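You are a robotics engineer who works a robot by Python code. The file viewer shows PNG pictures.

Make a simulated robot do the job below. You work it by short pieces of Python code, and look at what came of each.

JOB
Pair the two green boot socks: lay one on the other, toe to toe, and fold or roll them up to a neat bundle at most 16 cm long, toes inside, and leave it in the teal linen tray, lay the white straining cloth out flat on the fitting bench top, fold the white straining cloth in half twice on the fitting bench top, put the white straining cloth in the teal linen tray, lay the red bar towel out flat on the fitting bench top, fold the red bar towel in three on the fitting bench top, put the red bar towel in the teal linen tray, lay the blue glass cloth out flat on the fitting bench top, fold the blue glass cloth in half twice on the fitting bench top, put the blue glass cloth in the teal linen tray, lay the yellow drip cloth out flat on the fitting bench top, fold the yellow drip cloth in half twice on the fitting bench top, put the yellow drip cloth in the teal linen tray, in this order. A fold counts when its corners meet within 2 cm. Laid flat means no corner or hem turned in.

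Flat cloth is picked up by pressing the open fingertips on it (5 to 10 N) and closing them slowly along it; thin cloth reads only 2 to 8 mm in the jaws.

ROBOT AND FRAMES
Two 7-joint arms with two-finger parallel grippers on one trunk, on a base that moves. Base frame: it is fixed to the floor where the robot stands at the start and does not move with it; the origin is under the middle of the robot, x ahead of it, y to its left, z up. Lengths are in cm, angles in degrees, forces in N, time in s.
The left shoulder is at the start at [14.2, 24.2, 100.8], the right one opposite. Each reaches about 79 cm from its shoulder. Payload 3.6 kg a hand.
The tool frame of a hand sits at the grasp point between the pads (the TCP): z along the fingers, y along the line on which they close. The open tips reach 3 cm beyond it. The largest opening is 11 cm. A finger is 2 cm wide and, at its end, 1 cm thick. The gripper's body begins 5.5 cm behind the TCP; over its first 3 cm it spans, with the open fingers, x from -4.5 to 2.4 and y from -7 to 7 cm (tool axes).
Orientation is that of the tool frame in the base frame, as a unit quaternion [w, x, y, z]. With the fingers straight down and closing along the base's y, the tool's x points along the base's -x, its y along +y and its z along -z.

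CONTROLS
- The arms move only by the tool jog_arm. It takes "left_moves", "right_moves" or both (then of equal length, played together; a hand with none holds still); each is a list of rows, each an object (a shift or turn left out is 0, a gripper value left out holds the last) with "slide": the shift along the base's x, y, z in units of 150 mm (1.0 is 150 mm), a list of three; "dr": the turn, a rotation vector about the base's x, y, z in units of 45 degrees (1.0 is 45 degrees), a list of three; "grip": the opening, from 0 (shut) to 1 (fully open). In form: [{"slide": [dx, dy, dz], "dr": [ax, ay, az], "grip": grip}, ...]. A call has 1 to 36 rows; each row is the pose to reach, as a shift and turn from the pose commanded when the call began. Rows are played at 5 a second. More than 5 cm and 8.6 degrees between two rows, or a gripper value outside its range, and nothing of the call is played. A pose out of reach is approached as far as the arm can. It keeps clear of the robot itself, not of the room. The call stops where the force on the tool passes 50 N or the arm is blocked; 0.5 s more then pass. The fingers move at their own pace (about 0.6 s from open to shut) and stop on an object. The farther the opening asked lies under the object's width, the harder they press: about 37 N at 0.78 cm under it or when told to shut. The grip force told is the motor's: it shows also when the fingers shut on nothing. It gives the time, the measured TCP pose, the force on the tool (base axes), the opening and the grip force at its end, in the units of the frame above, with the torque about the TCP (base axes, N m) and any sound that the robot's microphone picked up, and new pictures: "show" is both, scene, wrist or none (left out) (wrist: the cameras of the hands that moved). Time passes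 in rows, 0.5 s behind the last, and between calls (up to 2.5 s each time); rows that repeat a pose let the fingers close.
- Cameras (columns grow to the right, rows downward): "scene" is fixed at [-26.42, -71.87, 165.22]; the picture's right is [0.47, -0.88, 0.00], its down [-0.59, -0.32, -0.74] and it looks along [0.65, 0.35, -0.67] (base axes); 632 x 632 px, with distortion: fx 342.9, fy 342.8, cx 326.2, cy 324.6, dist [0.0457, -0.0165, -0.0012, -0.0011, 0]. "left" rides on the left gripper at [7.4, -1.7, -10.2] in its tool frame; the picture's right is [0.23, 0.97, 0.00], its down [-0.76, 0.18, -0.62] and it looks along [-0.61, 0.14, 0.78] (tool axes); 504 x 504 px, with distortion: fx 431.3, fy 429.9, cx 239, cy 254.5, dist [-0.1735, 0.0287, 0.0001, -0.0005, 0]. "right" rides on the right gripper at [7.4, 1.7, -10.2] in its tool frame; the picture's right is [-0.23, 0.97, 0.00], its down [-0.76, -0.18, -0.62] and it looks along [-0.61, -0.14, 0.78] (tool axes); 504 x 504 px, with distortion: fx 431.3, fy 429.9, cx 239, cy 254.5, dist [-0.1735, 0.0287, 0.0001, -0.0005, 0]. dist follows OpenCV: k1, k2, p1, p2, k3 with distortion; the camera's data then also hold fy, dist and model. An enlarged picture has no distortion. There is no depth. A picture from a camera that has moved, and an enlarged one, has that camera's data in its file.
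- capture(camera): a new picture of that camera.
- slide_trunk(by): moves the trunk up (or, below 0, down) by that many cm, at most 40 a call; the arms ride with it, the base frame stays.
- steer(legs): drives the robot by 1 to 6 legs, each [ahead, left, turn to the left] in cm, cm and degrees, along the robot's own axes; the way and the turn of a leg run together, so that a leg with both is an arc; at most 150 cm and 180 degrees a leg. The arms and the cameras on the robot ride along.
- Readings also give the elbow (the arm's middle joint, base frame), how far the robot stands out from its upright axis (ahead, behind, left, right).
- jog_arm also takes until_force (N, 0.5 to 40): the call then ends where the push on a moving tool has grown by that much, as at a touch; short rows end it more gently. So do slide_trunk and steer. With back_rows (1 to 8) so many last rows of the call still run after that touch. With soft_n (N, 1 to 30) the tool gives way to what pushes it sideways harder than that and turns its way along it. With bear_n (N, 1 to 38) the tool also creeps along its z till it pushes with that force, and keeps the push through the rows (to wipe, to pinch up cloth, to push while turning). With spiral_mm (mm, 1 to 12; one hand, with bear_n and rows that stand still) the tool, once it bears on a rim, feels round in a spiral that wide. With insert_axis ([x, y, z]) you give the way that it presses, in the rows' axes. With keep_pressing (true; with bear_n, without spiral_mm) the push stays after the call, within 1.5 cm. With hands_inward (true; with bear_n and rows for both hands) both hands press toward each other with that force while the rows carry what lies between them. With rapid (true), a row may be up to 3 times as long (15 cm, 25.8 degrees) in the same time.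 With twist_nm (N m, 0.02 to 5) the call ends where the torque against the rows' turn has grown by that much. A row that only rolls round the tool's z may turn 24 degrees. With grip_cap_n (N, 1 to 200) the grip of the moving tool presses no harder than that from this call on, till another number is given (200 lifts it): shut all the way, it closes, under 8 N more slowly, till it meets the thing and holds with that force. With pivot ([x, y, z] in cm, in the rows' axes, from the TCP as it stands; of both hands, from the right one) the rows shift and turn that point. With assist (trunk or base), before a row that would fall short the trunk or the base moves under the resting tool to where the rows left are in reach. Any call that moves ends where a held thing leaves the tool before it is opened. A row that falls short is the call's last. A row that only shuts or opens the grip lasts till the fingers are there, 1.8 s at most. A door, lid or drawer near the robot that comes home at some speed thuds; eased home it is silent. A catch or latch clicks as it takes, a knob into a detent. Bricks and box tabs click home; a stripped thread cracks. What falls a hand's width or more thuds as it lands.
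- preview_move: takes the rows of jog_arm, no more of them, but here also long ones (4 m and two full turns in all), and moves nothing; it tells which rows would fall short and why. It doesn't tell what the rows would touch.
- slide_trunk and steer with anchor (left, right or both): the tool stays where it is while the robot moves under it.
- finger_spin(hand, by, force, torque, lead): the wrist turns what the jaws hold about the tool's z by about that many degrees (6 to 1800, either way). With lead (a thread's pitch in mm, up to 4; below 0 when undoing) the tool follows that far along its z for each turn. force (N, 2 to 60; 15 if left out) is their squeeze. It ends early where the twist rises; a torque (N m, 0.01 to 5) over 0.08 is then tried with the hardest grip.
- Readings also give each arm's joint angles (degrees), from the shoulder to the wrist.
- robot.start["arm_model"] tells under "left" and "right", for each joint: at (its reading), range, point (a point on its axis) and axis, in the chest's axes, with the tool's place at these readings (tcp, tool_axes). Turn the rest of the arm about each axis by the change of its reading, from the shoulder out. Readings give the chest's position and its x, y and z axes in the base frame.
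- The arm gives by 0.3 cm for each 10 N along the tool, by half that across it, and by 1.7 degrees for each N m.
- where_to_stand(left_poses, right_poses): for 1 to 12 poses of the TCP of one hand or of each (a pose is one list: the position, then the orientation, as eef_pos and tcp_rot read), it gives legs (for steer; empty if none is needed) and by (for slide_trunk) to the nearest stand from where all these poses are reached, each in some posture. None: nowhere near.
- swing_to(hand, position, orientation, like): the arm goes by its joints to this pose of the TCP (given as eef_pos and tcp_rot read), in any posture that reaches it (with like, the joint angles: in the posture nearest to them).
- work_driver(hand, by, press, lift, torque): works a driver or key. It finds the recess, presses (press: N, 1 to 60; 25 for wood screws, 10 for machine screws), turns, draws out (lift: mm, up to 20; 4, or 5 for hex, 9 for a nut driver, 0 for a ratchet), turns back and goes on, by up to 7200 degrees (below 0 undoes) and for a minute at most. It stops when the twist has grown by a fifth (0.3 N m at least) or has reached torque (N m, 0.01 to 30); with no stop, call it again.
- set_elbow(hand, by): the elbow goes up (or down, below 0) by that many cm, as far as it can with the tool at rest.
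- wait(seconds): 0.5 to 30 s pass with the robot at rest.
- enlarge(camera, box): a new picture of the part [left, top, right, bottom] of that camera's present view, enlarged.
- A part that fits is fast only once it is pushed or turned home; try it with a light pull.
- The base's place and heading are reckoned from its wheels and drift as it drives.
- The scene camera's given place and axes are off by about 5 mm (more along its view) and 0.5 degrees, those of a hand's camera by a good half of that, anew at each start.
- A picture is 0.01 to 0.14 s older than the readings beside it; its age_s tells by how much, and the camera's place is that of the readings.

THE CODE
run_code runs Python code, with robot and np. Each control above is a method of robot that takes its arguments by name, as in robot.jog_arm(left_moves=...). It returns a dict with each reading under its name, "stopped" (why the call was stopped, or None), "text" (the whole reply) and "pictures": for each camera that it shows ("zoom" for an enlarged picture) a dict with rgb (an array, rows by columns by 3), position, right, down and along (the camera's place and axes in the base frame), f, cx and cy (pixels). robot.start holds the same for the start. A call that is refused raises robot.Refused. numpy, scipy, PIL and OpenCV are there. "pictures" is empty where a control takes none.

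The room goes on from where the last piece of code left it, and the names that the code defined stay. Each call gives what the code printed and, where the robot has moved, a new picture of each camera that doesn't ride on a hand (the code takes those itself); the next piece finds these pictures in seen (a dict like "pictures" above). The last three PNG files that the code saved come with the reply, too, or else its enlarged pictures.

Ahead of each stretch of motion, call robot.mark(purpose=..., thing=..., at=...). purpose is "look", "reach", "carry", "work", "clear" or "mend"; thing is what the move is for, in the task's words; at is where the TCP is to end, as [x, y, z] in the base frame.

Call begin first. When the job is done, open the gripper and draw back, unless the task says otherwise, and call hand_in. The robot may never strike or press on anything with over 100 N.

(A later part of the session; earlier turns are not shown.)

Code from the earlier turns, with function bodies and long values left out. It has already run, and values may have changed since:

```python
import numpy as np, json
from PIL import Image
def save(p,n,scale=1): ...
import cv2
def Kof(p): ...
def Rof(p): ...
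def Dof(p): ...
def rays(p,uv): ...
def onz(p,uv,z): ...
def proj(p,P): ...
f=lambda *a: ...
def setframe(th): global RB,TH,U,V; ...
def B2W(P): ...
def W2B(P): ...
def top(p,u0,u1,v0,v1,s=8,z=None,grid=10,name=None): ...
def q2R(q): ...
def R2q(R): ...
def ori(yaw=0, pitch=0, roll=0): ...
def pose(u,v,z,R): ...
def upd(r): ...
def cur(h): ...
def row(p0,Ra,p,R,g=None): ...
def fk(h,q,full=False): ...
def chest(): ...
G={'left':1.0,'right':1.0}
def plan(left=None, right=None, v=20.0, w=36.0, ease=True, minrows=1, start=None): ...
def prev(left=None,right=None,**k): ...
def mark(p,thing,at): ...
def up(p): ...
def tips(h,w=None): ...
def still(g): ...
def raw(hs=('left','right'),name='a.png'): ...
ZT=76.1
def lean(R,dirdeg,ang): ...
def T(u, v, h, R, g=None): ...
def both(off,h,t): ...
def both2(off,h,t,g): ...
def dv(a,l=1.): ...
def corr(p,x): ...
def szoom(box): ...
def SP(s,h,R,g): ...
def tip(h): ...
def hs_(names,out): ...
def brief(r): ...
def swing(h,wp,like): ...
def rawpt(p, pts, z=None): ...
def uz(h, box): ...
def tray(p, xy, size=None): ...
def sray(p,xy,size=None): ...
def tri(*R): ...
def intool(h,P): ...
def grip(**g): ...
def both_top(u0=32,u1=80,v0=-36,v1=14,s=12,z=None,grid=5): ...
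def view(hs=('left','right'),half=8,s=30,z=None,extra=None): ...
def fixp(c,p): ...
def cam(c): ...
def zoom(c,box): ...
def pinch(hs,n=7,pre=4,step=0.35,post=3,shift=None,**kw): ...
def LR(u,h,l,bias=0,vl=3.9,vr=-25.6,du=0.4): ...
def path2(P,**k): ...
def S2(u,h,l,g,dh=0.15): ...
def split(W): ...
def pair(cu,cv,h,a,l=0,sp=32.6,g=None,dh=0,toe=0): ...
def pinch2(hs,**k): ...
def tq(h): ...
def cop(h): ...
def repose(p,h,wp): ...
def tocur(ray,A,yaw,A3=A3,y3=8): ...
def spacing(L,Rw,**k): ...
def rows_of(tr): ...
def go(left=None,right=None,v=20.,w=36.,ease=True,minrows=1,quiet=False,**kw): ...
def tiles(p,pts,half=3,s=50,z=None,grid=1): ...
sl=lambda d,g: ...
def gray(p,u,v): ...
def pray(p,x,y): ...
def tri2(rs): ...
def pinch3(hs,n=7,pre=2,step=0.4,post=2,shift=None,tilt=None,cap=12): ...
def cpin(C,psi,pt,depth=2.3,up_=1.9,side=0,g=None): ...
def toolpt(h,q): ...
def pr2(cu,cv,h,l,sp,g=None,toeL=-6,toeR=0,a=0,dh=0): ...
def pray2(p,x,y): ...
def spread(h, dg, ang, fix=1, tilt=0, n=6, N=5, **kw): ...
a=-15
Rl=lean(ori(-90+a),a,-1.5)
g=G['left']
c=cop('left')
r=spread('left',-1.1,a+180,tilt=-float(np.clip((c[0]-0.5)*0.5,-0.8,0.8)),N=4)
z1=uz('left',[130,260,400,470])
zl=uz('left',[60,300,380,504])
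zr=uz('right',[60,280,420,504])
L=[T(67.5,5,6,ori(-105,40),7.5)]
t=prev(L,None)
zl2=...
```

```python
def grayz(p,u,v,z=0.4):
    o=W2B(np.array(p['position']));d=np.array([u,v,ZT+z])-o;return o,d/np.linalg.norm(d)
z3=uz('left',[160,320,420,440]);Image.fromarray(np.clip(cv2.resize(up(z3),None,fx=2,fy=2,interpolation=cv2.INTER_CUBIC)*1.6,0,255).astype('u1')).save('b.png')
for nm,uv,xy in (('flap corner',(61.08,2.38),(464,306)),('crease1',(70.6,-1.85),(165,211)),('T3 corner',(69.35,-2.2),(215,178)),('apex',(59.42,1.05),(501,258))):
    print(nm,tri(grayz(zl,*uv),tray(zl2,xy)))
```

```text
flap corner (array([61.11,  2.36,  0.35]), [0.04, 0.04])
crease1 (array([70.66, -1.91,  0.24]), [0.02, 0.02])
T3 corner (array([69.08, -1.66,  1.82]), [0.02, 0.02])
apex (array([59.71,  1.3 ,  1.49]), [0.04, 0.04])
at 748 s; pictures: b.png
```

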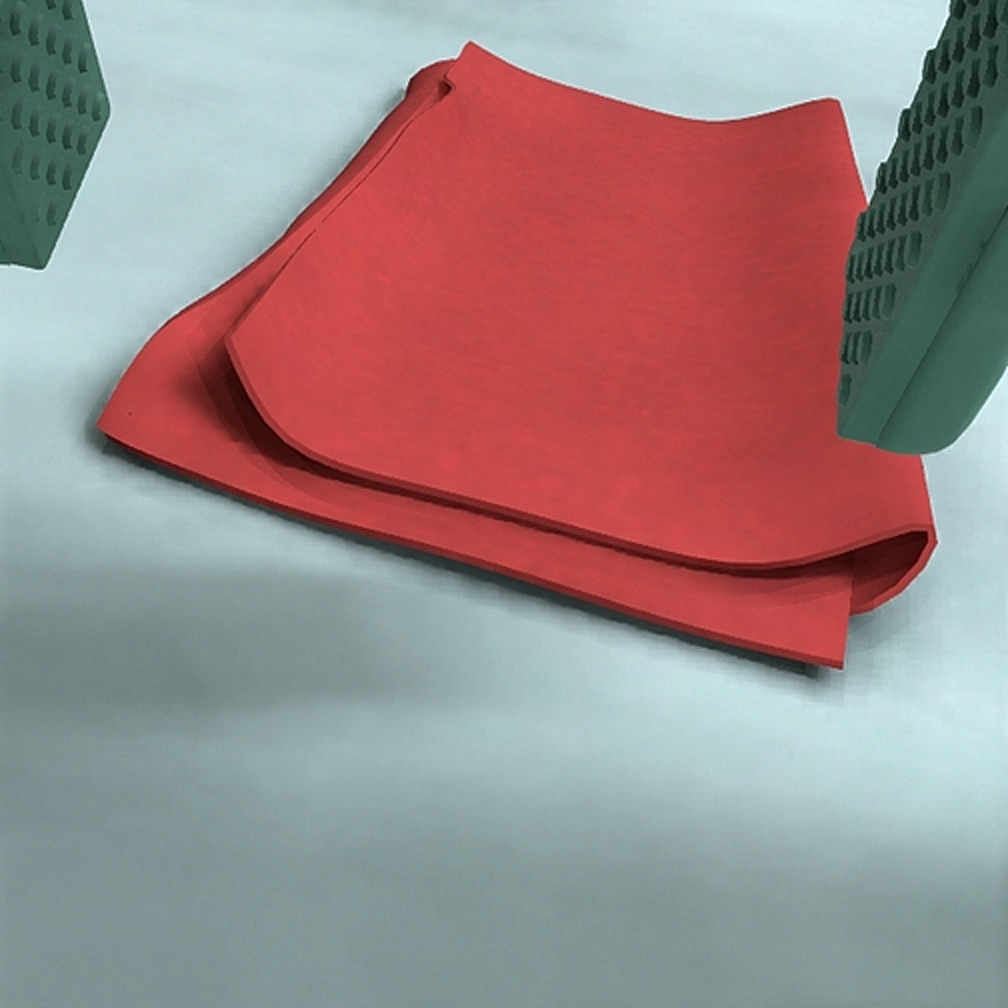

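```python
mark('mend','red bar towel',[69,-3.3,ZT+3.2])
a=-17
Rl=lean(ori(-90+a),a,-3.6)
L=[T(68.6,-1.5,5.5,lean(ori(-90+a,8),a,-3),4.0),T(69.1,-3.3,2.2,Rl,3.4),T(69.1,-3.3,0.4,Rl,3.4)]
t=prev(L,None)
if 'every' in t:
    go(L,None,v=12,quiet=True)
    g=G['left']
    r=upd(robot.jog_arm(left_moves=[still(g)]*4,bear_n=5));print(cop('left'),tip('left'))
    ps=view(('left',),half=5,s=50)
```

```text
8 rows: every row is in reach
(-1.28, 4.6) [69.25 -3.22  0.01]
at 752 s; pictures: scene, t.png, a.png, b.png
```

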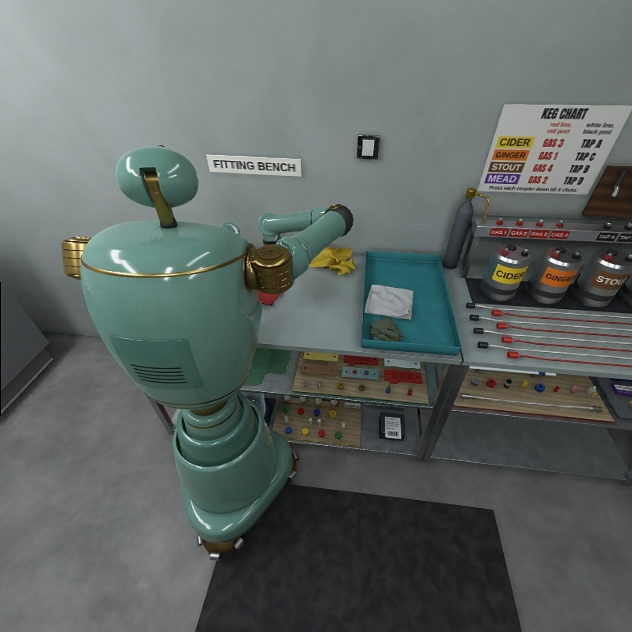

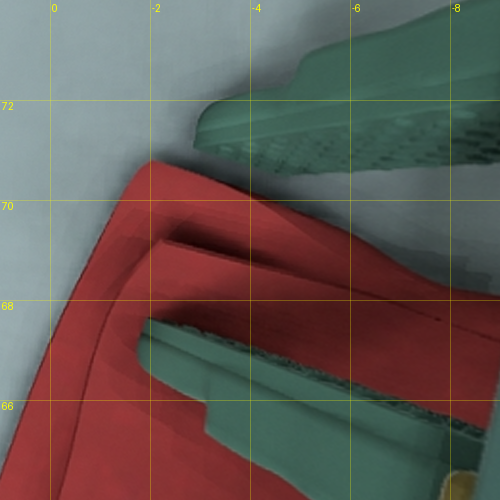

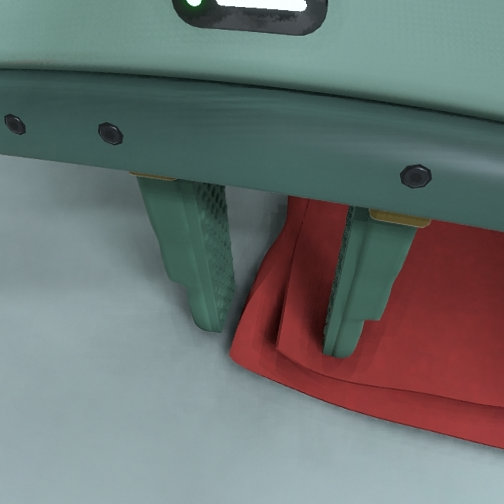

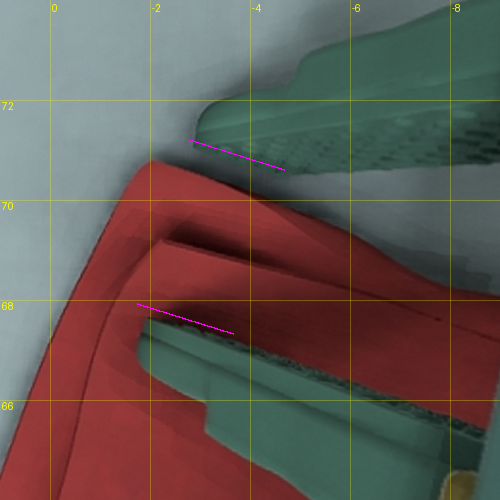

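```python
r=spread('left',-1.8,a+180,tilt=1.6,N=5,n=4.5)
z1=uz('left',[150,260,400,460])
mark('reach','red bar towel',[66,-2,ZT+12])
go([T(70.0,-3.5,2.8,Rl,2.0),T(66,-0.5,10,ori(-90+a),5.8)],None,v=14)
zl=uz('left',[60,300,420,504])
top(zl,57,74,-6,4,s=42,grid=1,name='b.png',z=ZT+0.4)
Image.fromarray(np.clip(np.hstack([up(z1),up(zl)])*1.4,0,255).astype('u1')).save('a.png')
```

```text
(-1.08, 3.9) [69.53 -3.32  0.23]
l tip=[65.92 -0.38  9.72] F=[-0.4  0.5  0.1] w=5.80 gf=0 q=[68, 15, -54, 83, 104, -137, -5] elb=[ 43.  20. 101.]
r tip=[ 59.76 -24.32   9.94] F=[ 0.2 -0.8  0. ] w=5.77 gf=0 q=[105, 34, -109, 104, 114, -87, 22] elb=[ 45. -49. 118.]
t=754.2 stopped=None chest=[ 18.1 -10.8 116.4] []
at 754 s; pictures: scene, b.png, a.png
```

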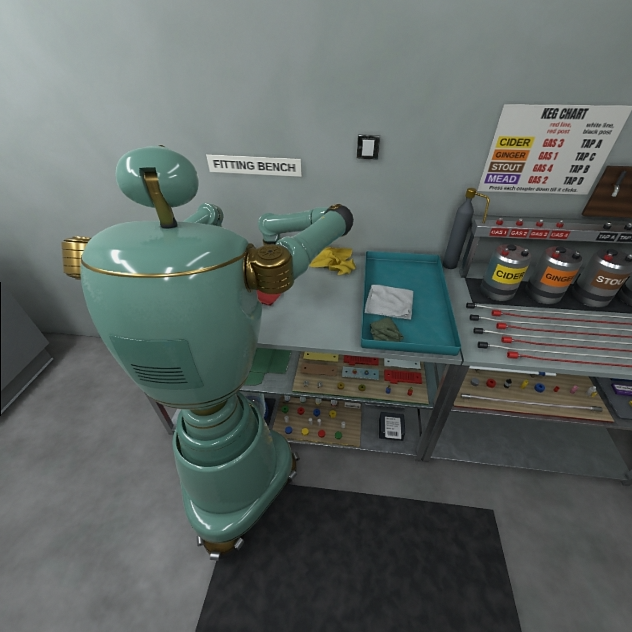

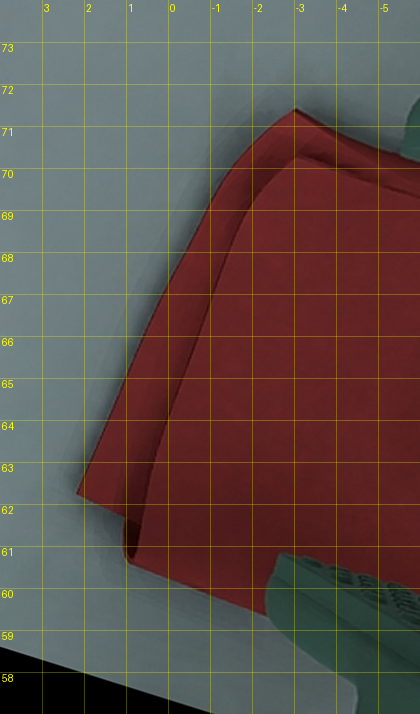

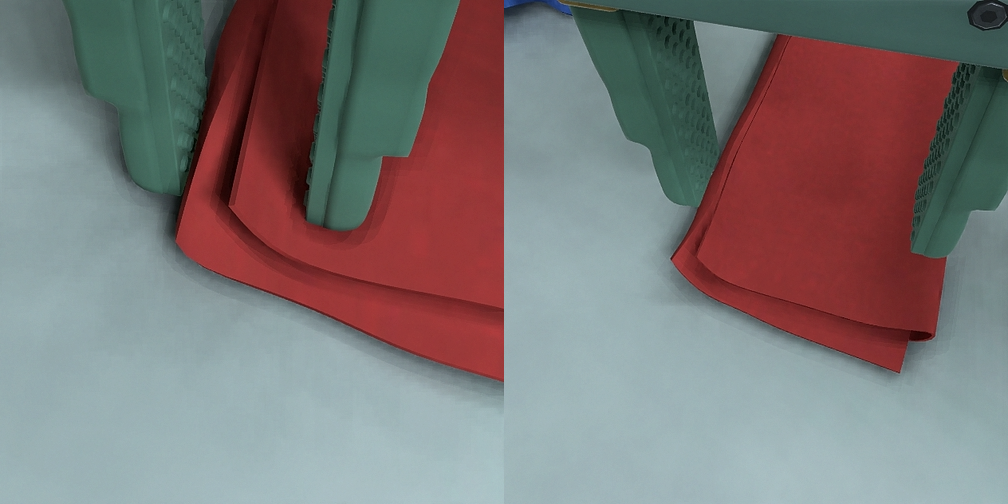

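```python
ps=both_top(48,76,-29,5,22,ZT+0.8,2)
```

```text
at 754 s; pictures: t2.png, a.png, b.png
```

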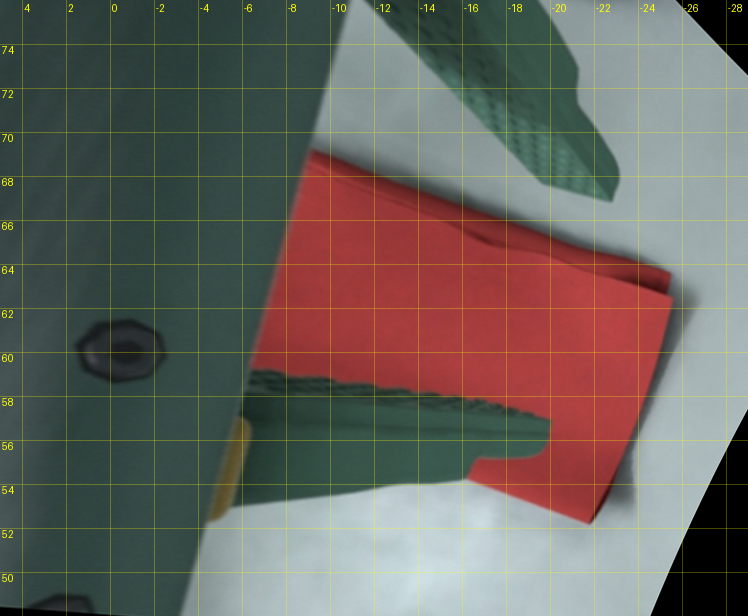

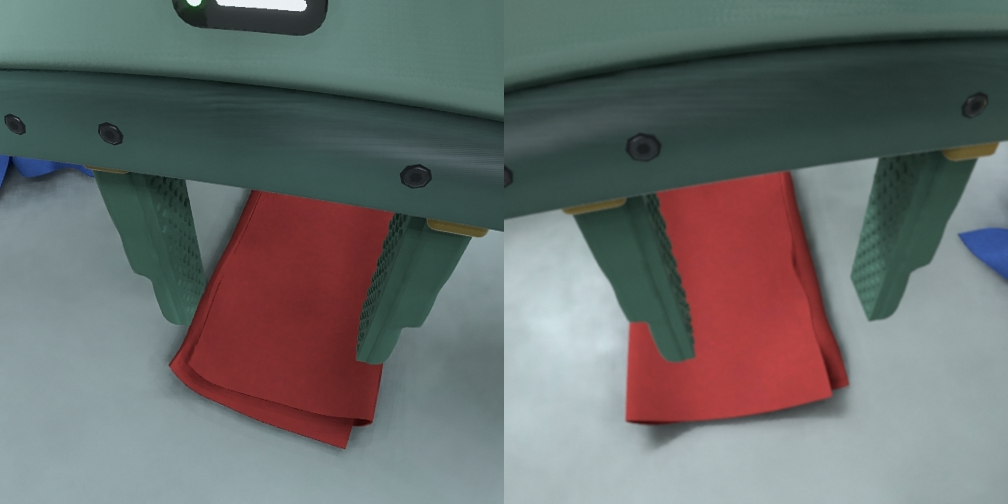

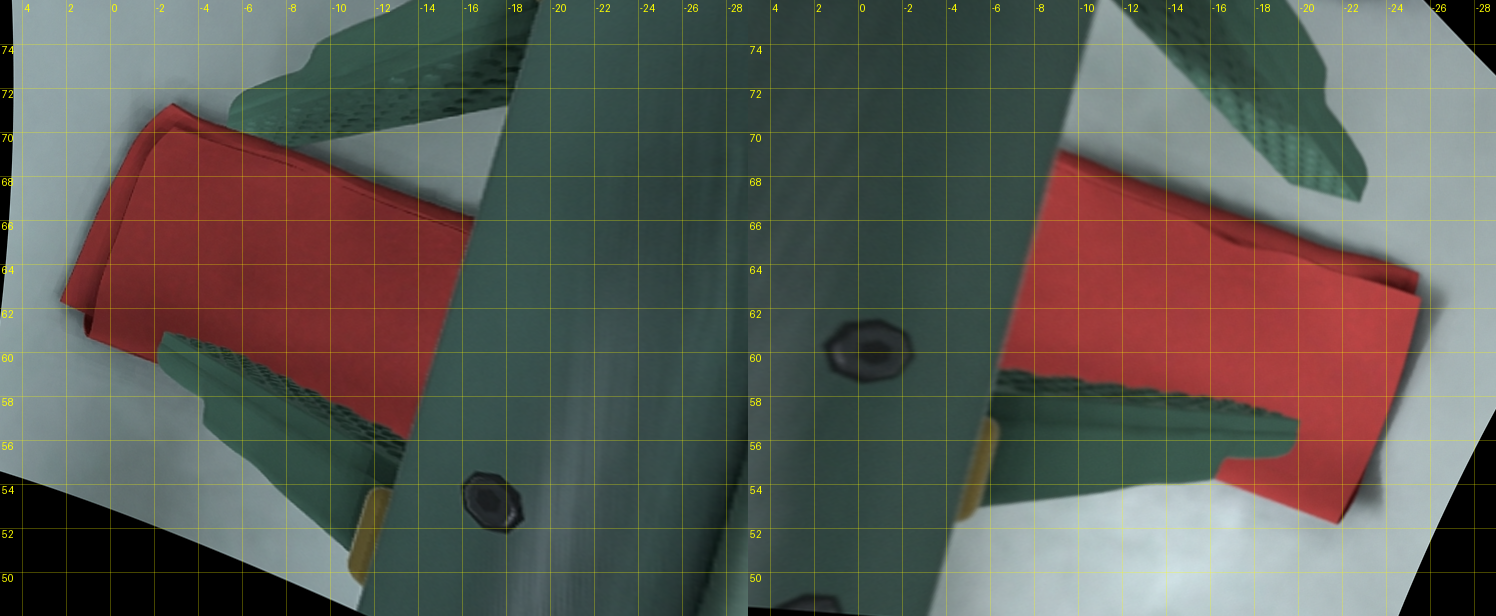

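```python
mark('reach','red bar towel',[68.7,-5.8,ZT+3.2])
a=-18.7;sp=16.6
W=[pair(65.5,-13.5,4.5,a,-3,sp+1.5,4.6,toe=2),pair(66.06,-13.65,0.4,a,-3,sp,4.4,toe=2)]
L,Rw=split(W);t=prev(L,Rw)
if 'every' in t:
    go(L,Rw,v=14,quiet=True)
    r=upd(robot.jog_arm(left_moves=[still(G['left'])]*4,right_moves=[still(G['right'])]*4,bear_n=7));brief(r);print(cop('left'),cop('right'))
    a_=up(uz('left',[130,230,420,470]));b_=up(uz('right',[130,230,420,470]))
    Image.fromarray(np.clip(np.hstack([a_,b_])*1.4,0,255).astype('u1')).save('c.png')
    ps=view(half=6,s=42)
```

```text
4 rows: every row is in reach
l tip=[68.65 -5.79  0.14] F=[-0.   1.5  4.8] w=4.44 gf=1 q=[67, -2, -53, 49, 81, -115, -33] elb=[ 43.  10. 101.]
r tip=[ 63.38 -21.18   0.06] F=[ 1.3 -1.6  7.8] w=4.45 gf=0 q=[90, 24, -107, 83, 108, -78, 13] elb=[ 46. -45. 110.]
t=757.5 stopped=None chest=[ 17.9 -10.8 116.6] ['left_mean force: [0.06, 0.71, 3.2]', 'right_mean force: [0.62, -0.93, 3.73]']
(-2.37, 4.8) (2.0, 7.9)
at 758 s; pictures: scene, t.png, a.png, b.png
```

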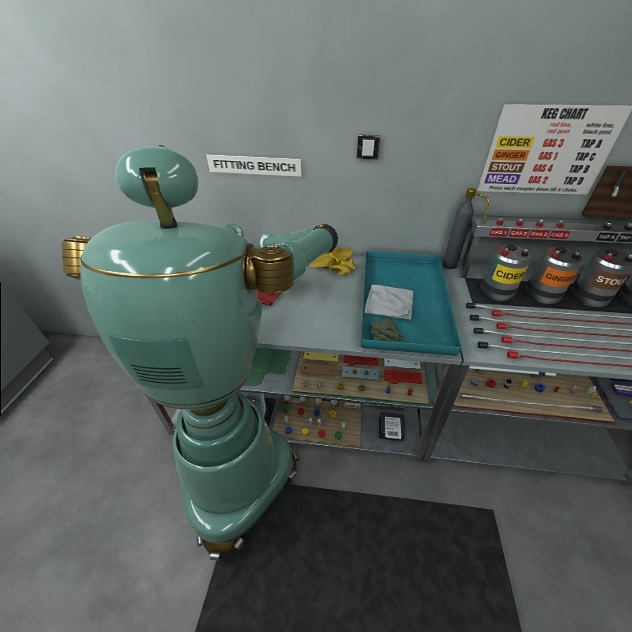

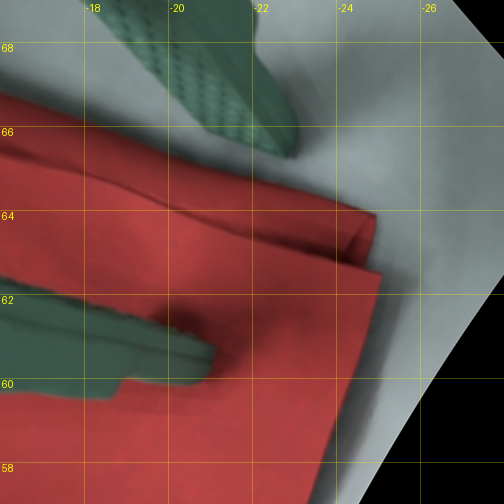

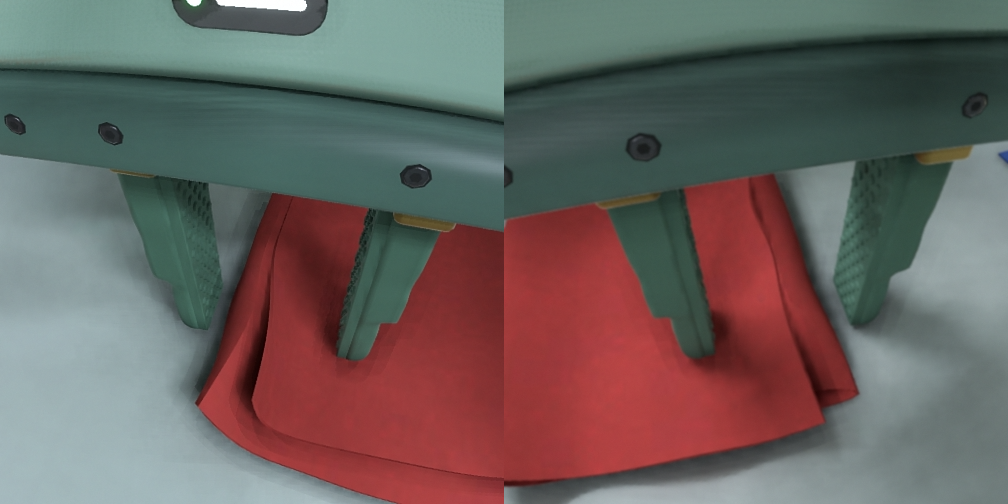

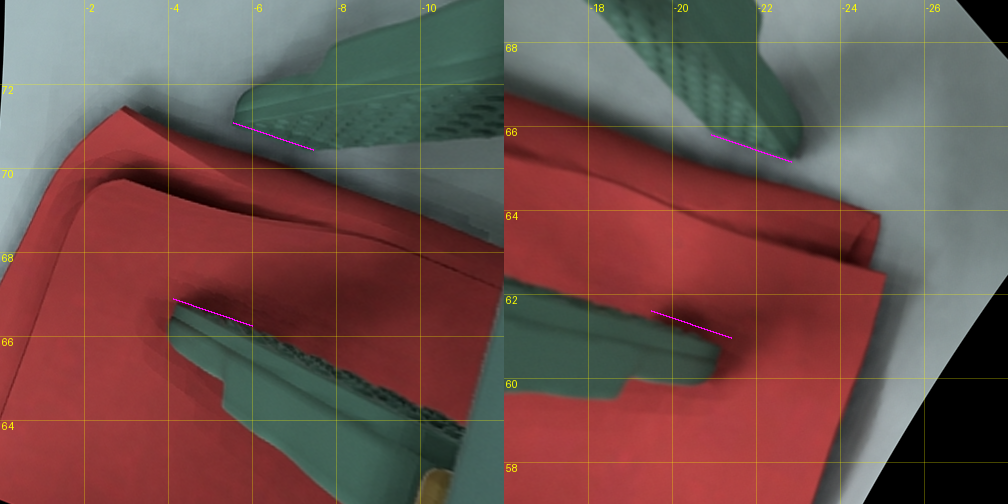

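```python
import inspect
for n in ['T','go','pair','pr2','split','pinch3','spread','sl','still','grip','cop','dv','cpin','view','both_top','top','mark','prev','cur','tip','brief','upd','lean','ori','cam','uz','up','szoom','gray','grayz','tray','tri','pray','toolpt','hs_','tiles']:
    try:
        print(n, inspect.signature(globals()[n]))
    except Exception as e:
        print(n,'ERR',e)
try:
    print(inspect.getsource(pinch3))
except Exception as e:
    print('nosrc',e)
print(G); 
brief()
```

```text
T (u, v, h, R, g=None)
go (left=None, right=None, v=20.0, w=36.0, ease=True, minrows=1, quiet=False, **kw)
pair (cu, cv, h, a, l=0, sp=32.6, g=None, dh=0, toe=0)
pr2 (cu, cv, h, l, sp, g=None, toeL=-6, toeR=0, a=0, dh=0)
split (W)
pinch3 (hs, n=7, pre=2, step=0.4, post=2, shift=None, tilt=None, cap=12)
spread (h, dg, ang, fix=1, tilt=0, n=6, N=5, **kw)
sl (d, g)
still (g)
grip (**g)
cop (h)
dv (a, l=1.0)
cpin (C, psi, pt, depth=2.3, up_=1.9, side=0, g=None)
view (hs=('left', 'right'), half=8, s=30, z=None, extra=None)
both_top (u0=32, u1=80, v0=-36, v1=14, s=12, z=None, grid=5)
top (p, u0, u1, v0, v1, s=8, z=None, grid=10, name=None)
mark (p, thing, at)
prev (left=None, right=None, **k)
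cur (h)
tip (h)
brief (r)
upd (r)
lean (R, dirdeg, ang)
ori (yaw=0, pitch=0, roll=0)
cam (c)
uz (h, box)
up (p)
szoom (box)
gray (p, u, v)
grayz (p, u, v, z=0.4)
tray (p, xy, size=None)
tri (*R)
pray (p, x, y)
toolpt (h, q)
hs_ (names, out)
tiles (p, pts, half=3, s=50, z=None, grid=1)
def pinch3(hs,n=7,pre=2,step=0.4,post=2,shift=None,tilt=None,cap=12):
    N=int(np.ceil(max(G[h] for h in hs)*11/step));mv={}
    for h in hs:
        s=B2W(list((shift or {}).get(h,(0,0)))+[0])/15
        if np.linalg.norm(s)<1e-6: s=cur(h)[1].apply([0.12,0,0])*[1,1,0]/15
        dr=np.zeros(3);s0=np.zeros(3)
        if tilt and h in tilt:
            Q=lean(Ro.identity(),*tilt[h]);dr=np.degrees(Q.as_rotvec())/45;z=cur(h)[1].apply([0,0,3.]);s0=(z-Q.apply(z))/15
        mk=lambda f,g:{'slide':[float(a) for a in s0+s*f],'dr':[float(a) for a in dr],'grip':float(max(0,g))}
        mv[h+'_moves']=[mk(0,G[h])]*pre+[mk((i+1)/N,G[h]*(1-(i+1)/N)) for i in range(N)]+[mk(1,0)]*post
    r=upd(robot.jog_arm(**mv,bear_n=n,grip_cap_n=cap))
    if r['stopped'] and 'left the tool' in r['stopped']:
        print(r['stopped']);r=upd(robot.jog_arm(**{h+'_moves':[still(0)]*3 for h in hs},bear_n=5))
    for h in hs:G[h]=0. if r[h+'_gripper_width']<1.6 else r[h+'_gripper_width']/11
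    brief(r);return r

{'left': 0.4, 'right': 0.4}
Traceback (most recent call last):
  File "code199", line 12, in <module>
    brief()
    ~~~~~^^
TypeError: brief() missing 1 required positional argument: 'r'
at 758 s; pictures: none, as the robot has not moved
```

```python
view()
```

```text
at 758 s; pictures: t.png, a.png, b.png
```

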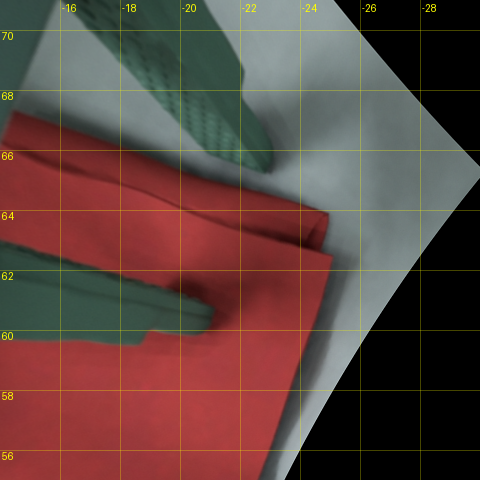

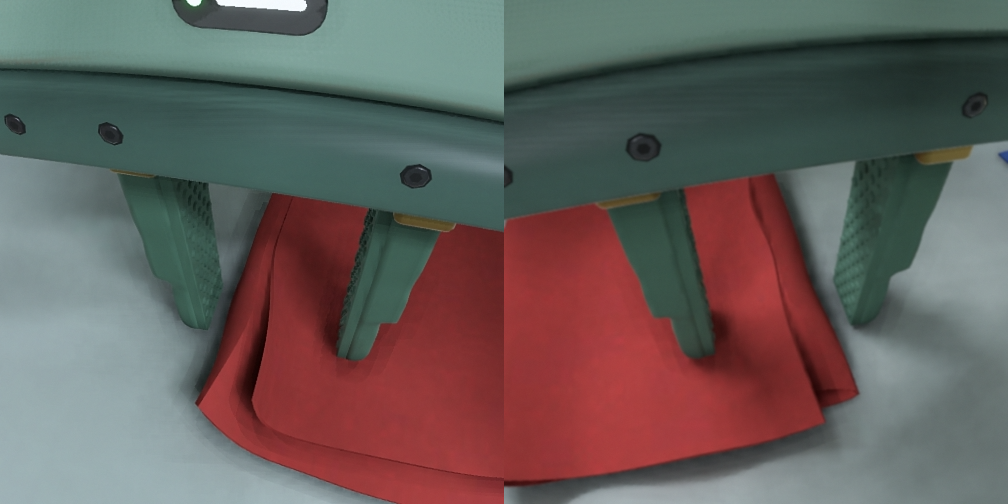

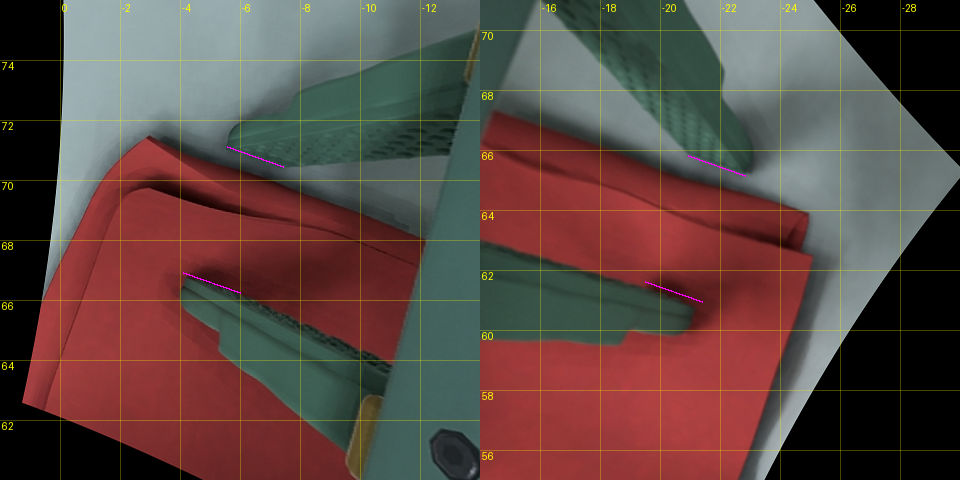

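```python
a=-18.7
c0=np.array([66.06,-13.65]);c1=c0+dv(a+180,0.65)
mark('reach','red bar towel',[c1[0],c1[1],ZT+3.3])
W=[pair(*c0,1.3,a,l=-3,sp=16.6,g=4.6,toe=2),pair(*c1,1.3,a,l=-5,sp=16.6,g=5.7,toe=2)]
go(*split(W),v=8,quiet=True)
r=go(*split([pair(*c1,-0.1,a,l=-5,sp=16.6,g=5.7,toe=2)]),v=4,until_force=4)
r=upd(robot.jog_arm(left_moves=[still(G['left'])]*2,right_moves=[still(G['right'])]*2,bear_n=6));brief(r)
print(cop('left'),cop('right'))
view()
```

```text
l tip=[68.02 -5.64  0.23] F=[ 0.  -3.5  8. ] w=5.73 gf=0 q=[66, -2, -52, 51, 82, -117, -31] elb=[ 43.  11. 100.]
r tip=[ 62.69 -21.45   0.34] F=[ 0.2  0.3 -1. ] w=5.67 gf=0 q=[90, 26, -106, 84, 109, -79, 12] elb=[ 46. -45. 110.]
t=759.9 stopped=stopped in row 3 (left hand): the force on the tool changed by as much as was asked; the commanded pose now lies on the row's line, as far along as the tool got chest=[ 18.  -11.  116.5] ["stopped in row 3 (left hand): the force on the tool changed by as much as was asked; the commanded pose now lies on the row's line, as far along as the tool got"]
l tip=[67.86 -5.37  0.32] F=[-0.7 -0.6  0.6] w=5.74 gf=0 q=[67, -2, -52, 50, 83, -118, -31] elb=[ 43.  11. 101.]
r tip=[ 62.76 -21.32   0.38] F=[-8.3  1.6  9.6] w=5.52 gf=0 q=[90, 25, -106, 83, 109, -78, 12] elb=[ 46. -45. 111.]
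t=760.8 stopped=None chest=[ 18.  -10.9 116.4] ['left_mean force: [2.23, -3.04, 4.36]', 'right_mean force: [-3.96, -1.03, 5.66]']
(4.56, 0.5) (-3.82, 8.9)
at 761 s; pictures: scene, t.png, a.png, b.png
```

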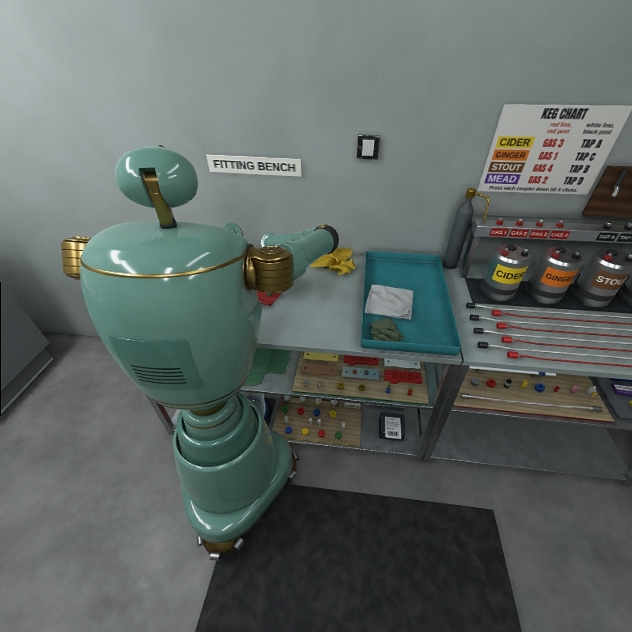

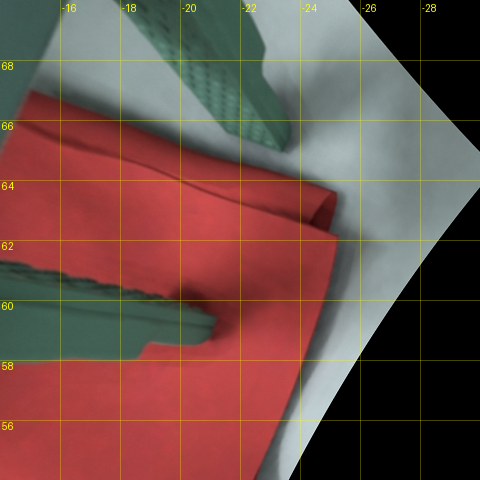

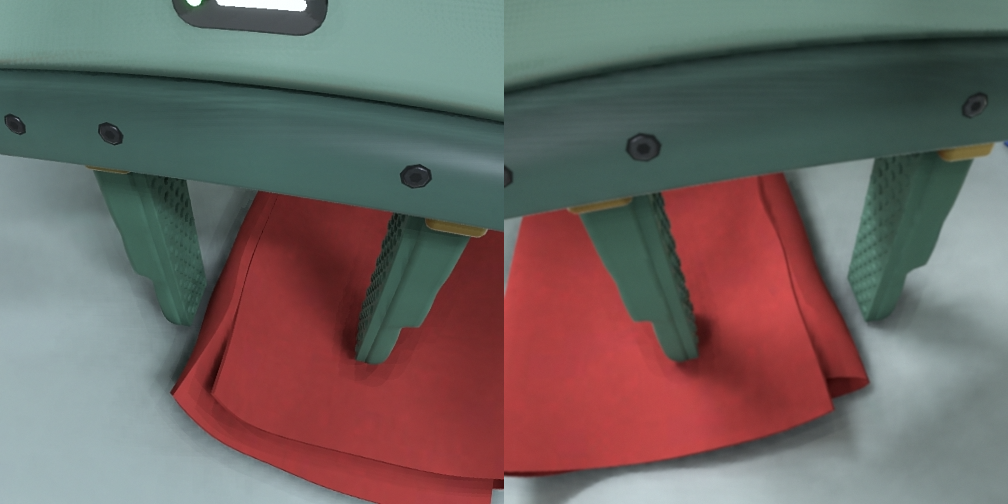

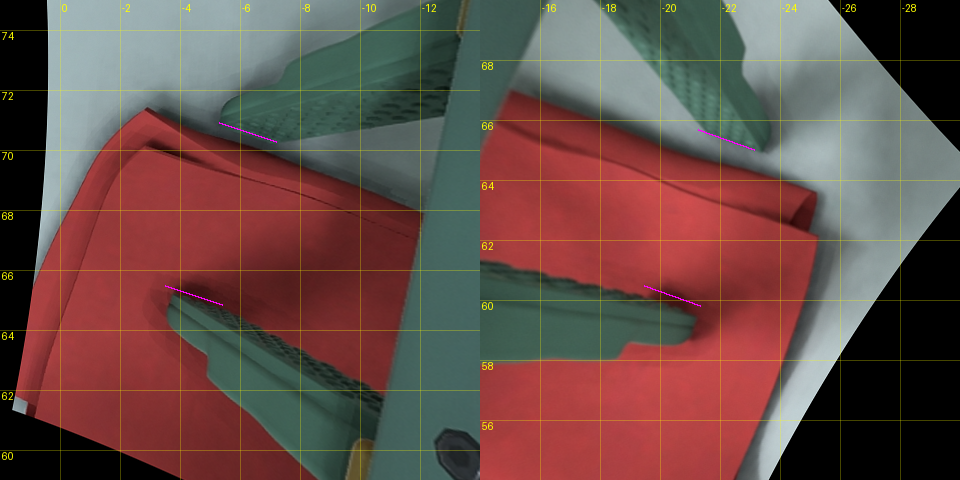

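```python
mark('reach','red bar towel',[63.5,-13,ZT+3.3])
r=pinch3(['left','right'],n=6,pre=3,step=0.4,shift={h:dv(a+180,2.7) for h in('left','right')},tilt={h:(a,2.2) for h in('left','right')},cap=12)
view()
```

```text
l tip=[65.33 -4.92  0.2 ] F=[-0.2 -1.5  7.3] w=0.44 gf=8 q=[61, 4, -53, 66, 85, -122, -23] elb=[41. 14. 98.]
r tip=[ 60.18 -20.41   0.17] F=[1.8 0.4 6.2] w=1.59 gf=10 q=[91, 26, -108, 92, 104, -77, 20] elb=[ 46. -45. 111.]
t=765.3 stopped=None chest=[ 17.9 -10.7 116.5] ['left_mean force: [0.59, -0.83, 6.79]', 'right_mean force: [1.47, 0.91, 5.87]']
at 766 s; pictures: scene, t.png, a.png, b.png
```

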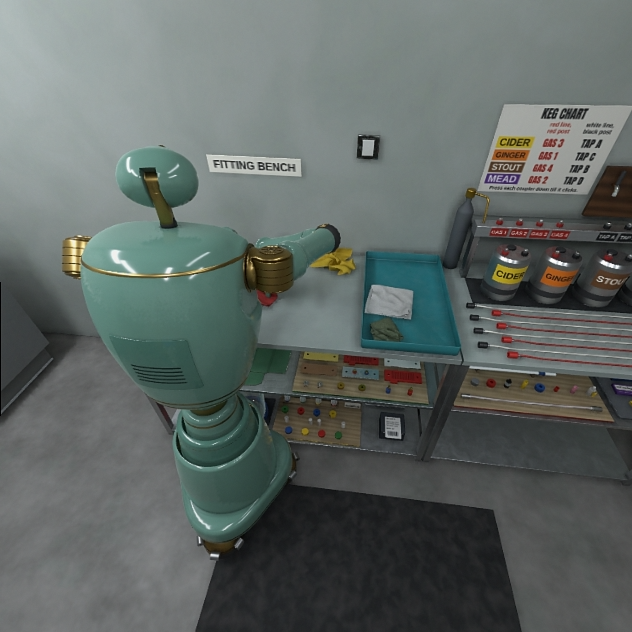

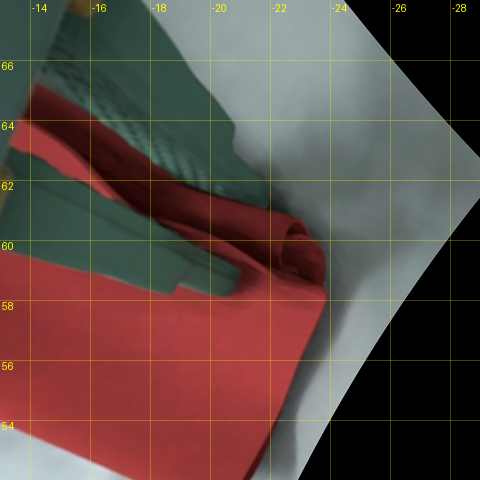

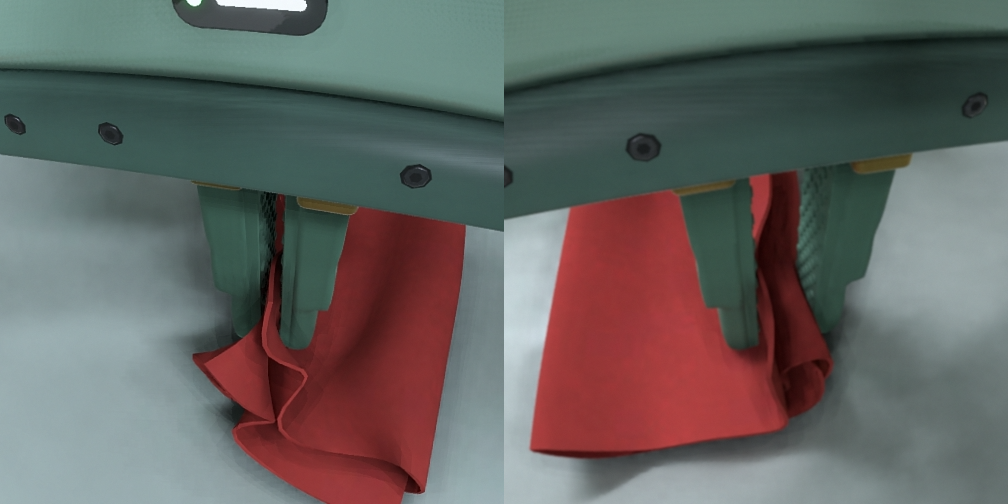

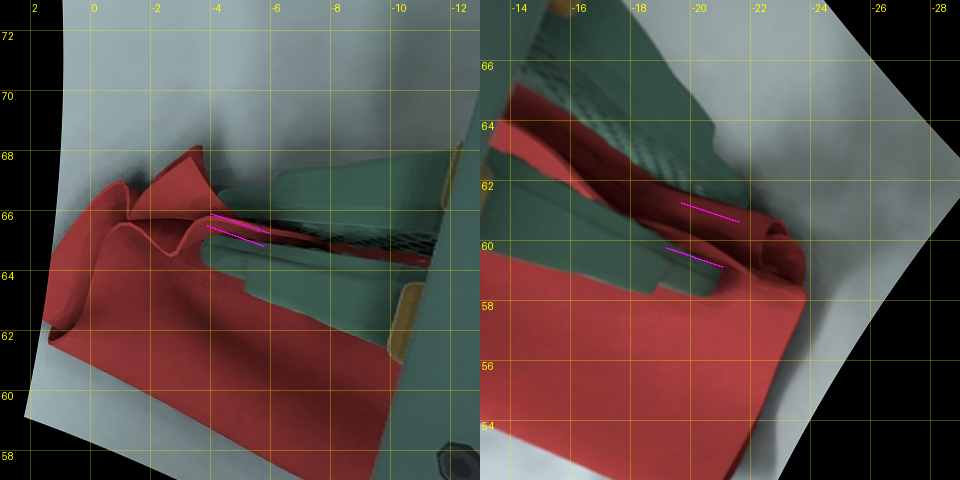

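```python
pl=uz('left',[170,270,400,500]);pr_=uz('right',[180,220,400,440])
Image.fromarray(up(pl)).save('a.png');Image.fromarray(up(pr_)).save('b.png')
print(pl['rgb'].shape)
```

```text
(504, 504, 3)
at 766 s; pictures: a.png, b.png
```

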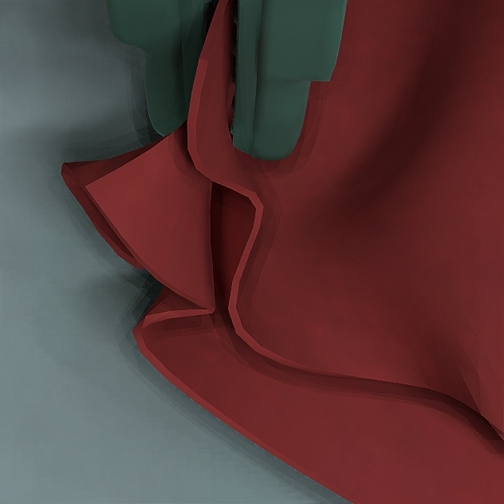

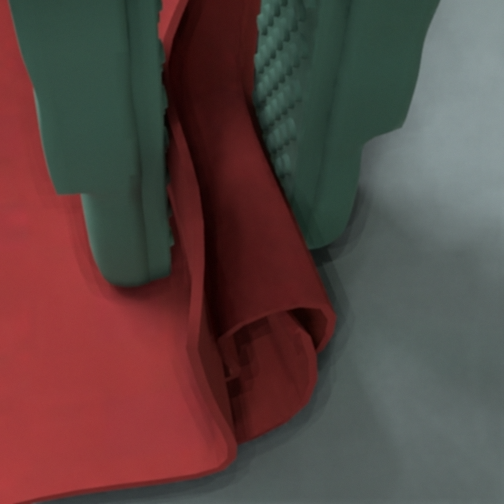

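```python
print(tip('left'),tip('right'))
cc=(tip('left')+tip('right'))[:2]/2;d=tip('left')-tip('right');sp=np.linalg.norm(d[:2]);a1=np.degrees(np.arctan2(d[1],d[0]))-90;print(cc,sp,a1)
mark('carry','red bar towel',[80,-76,ZT+4])
c2=cc+dv(a+180,0.8)
r=go(*split([pair(*c2,5,a,l=-3,sp=sp,g=0,toe=2)]),v=7)
view()
```

```text
[65.33 -4.92  0.2 ] [ 60.18 -20.41   0.17]
[ 62.75 -12.66] 16.326355902894896 -18.378419071907217
l tip=[64.77 -4.49  4.68] F=[ 0.7  0.4 -0.6] w=0.36 gf=13 q=[64, 7, -53, 74, 96, -132, -12] elb=[42. 15. 99.]
r tip=[ 59.16 -20.16   4.84] F=[ 0.1 -0.2  0.6] w=1.59 gf=10 q=[96, 28, -107, 98, 109, -82, 25] elb=[ 46. -46. 113.]
t=767.8 stopped=None chest=[ 18.1 -10.9 116.5] []
at 768 s; pictures: scene, t.png, a.png, b.png
```

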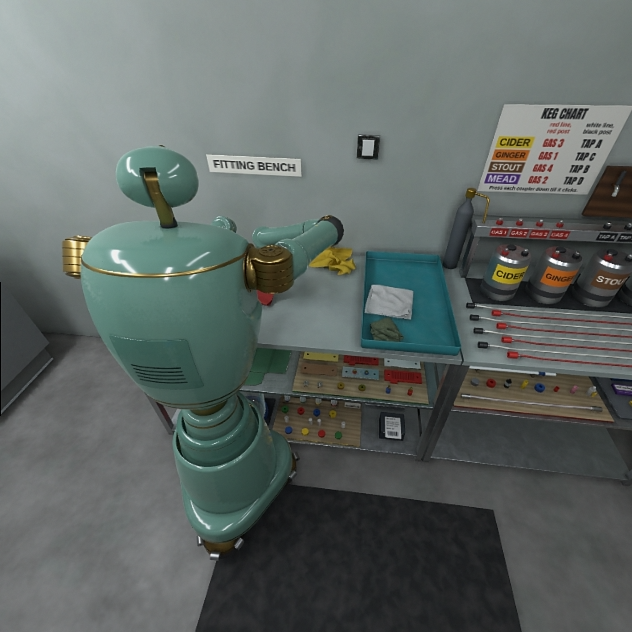

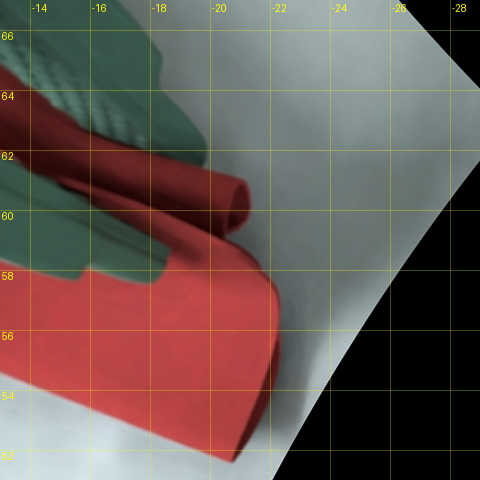

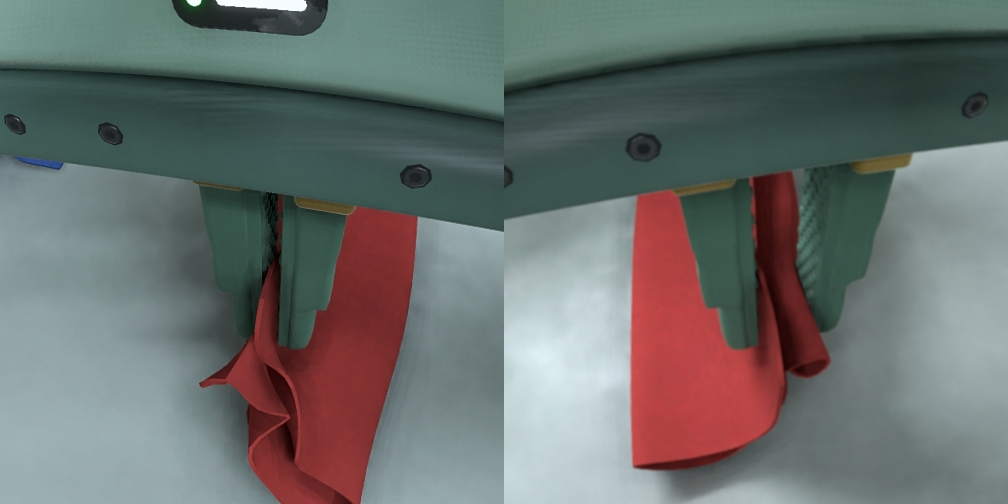

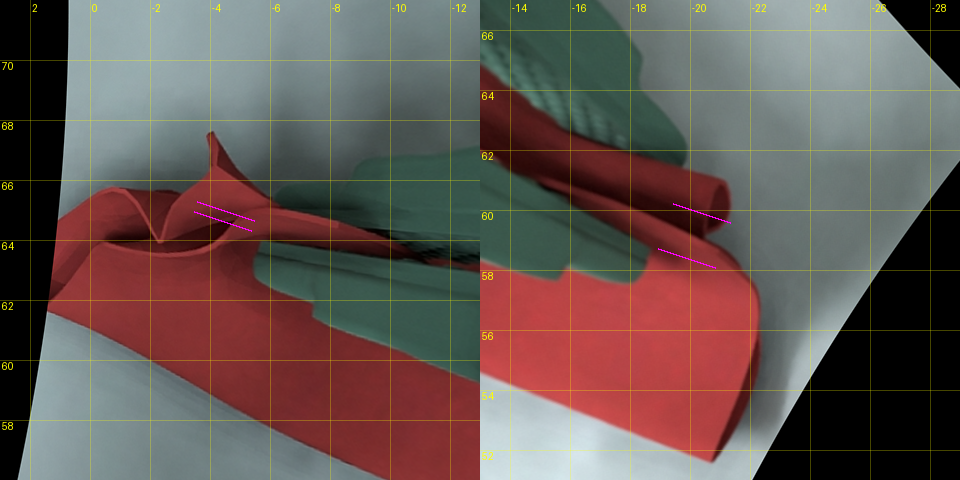

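```python
W=[pair(60.5,-13,11,a,l=-3,sp=sp,g=0,toe=2),pair(60,-13,16,-9,l=-1,sp=sp,g=0,toe=2),pair(60,-13,20,0,l=0,sp=sp,g=0,toe=2)]
t=prev(*split(W),v=12)
for l in (0,8,15):
    print(l);prev(*split(W+[pair(72,-13,12,0,l=l,sp=sp,g=0,toe=2),pair(81,-13,1.5,0,l=l,sp=sp,g=0,toe=2)]),v=20)
if 'every' in t:
    r=go(*split(W),v=11,w=18)
    view()
```

```text
8 rows: every row is in reach
0
14 rows: left hand would fall short: row 10, 11, 12, 13, 14 (row 10: the arm is stretched; short by 0.5 cm and 0.0 degrees; the last pose is in reach with the trunk moved by -20.0 cm; with assist the robot looks for a place from which the rows are in reach)
right hand would fall short: row 11, 12, 13, 14 (row 11: the arm is stretched; short by 1.3 cm and 0.0 degrees; the last pose is in reach with the trunk moved by -25.0 cm; with assist the robot looks for a place from which the rows are in reach)
8
14 rows: left hand would fall short: row 11, 12, 13, 14 (row 11: the arm is stretched; short by 0.4 cm and 0.0 degrees; the last pose is in reach with the trunk moved by -25.0 cm; with assist the robot looks for a place from which the rows are in reach)
right hand would fall short: row 12, 13, 14 (row 12: the arm is stretched; short by 1.2 cm and 0.0 degrees; the last pose is in reach with the trunk moved by -20.0 cm; with assist the robot looks for a place from which the rows are in reach)
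15
14 rows: left hand would fall short: row 12, 13, 14 (row 12: the arm is stretched; short by 0.9 cm and 0.0 degrees; the last pose is in reach with the trunk moved by -20.0 cm; with assist the robot looks for a place from which the rows are in reach)
right hand would fall short: row 13, 14 (row 13: the arm is stretched; short by 1.0 cm and 0.0 degrees; the last pose is in reach with the trunk moved by -15.0 cm; with assist the robot looks for a place from which the rows are in reach)
l tip=[59.95 -4.8  20.06] F=[-0.2 -0.3  0. ] w=0.36 gf=12 q=[87, 18, -68, 97, 130, -136, 35] elb=[ 46.  21. 111.]
r tip=[ 60.16 -21.18  19.82] F=[-0.4  0.7  0. ] w=1.60 gf=10 q=[112, 32, -100, 104, 128, -98, 12] elb=[ 45. -49. 122.]
t=770.3 stopped=None chest=[ 18.1 -10.9 116.5] []
at 771 s; pictures: scene, t.png, a.png, b.png
```

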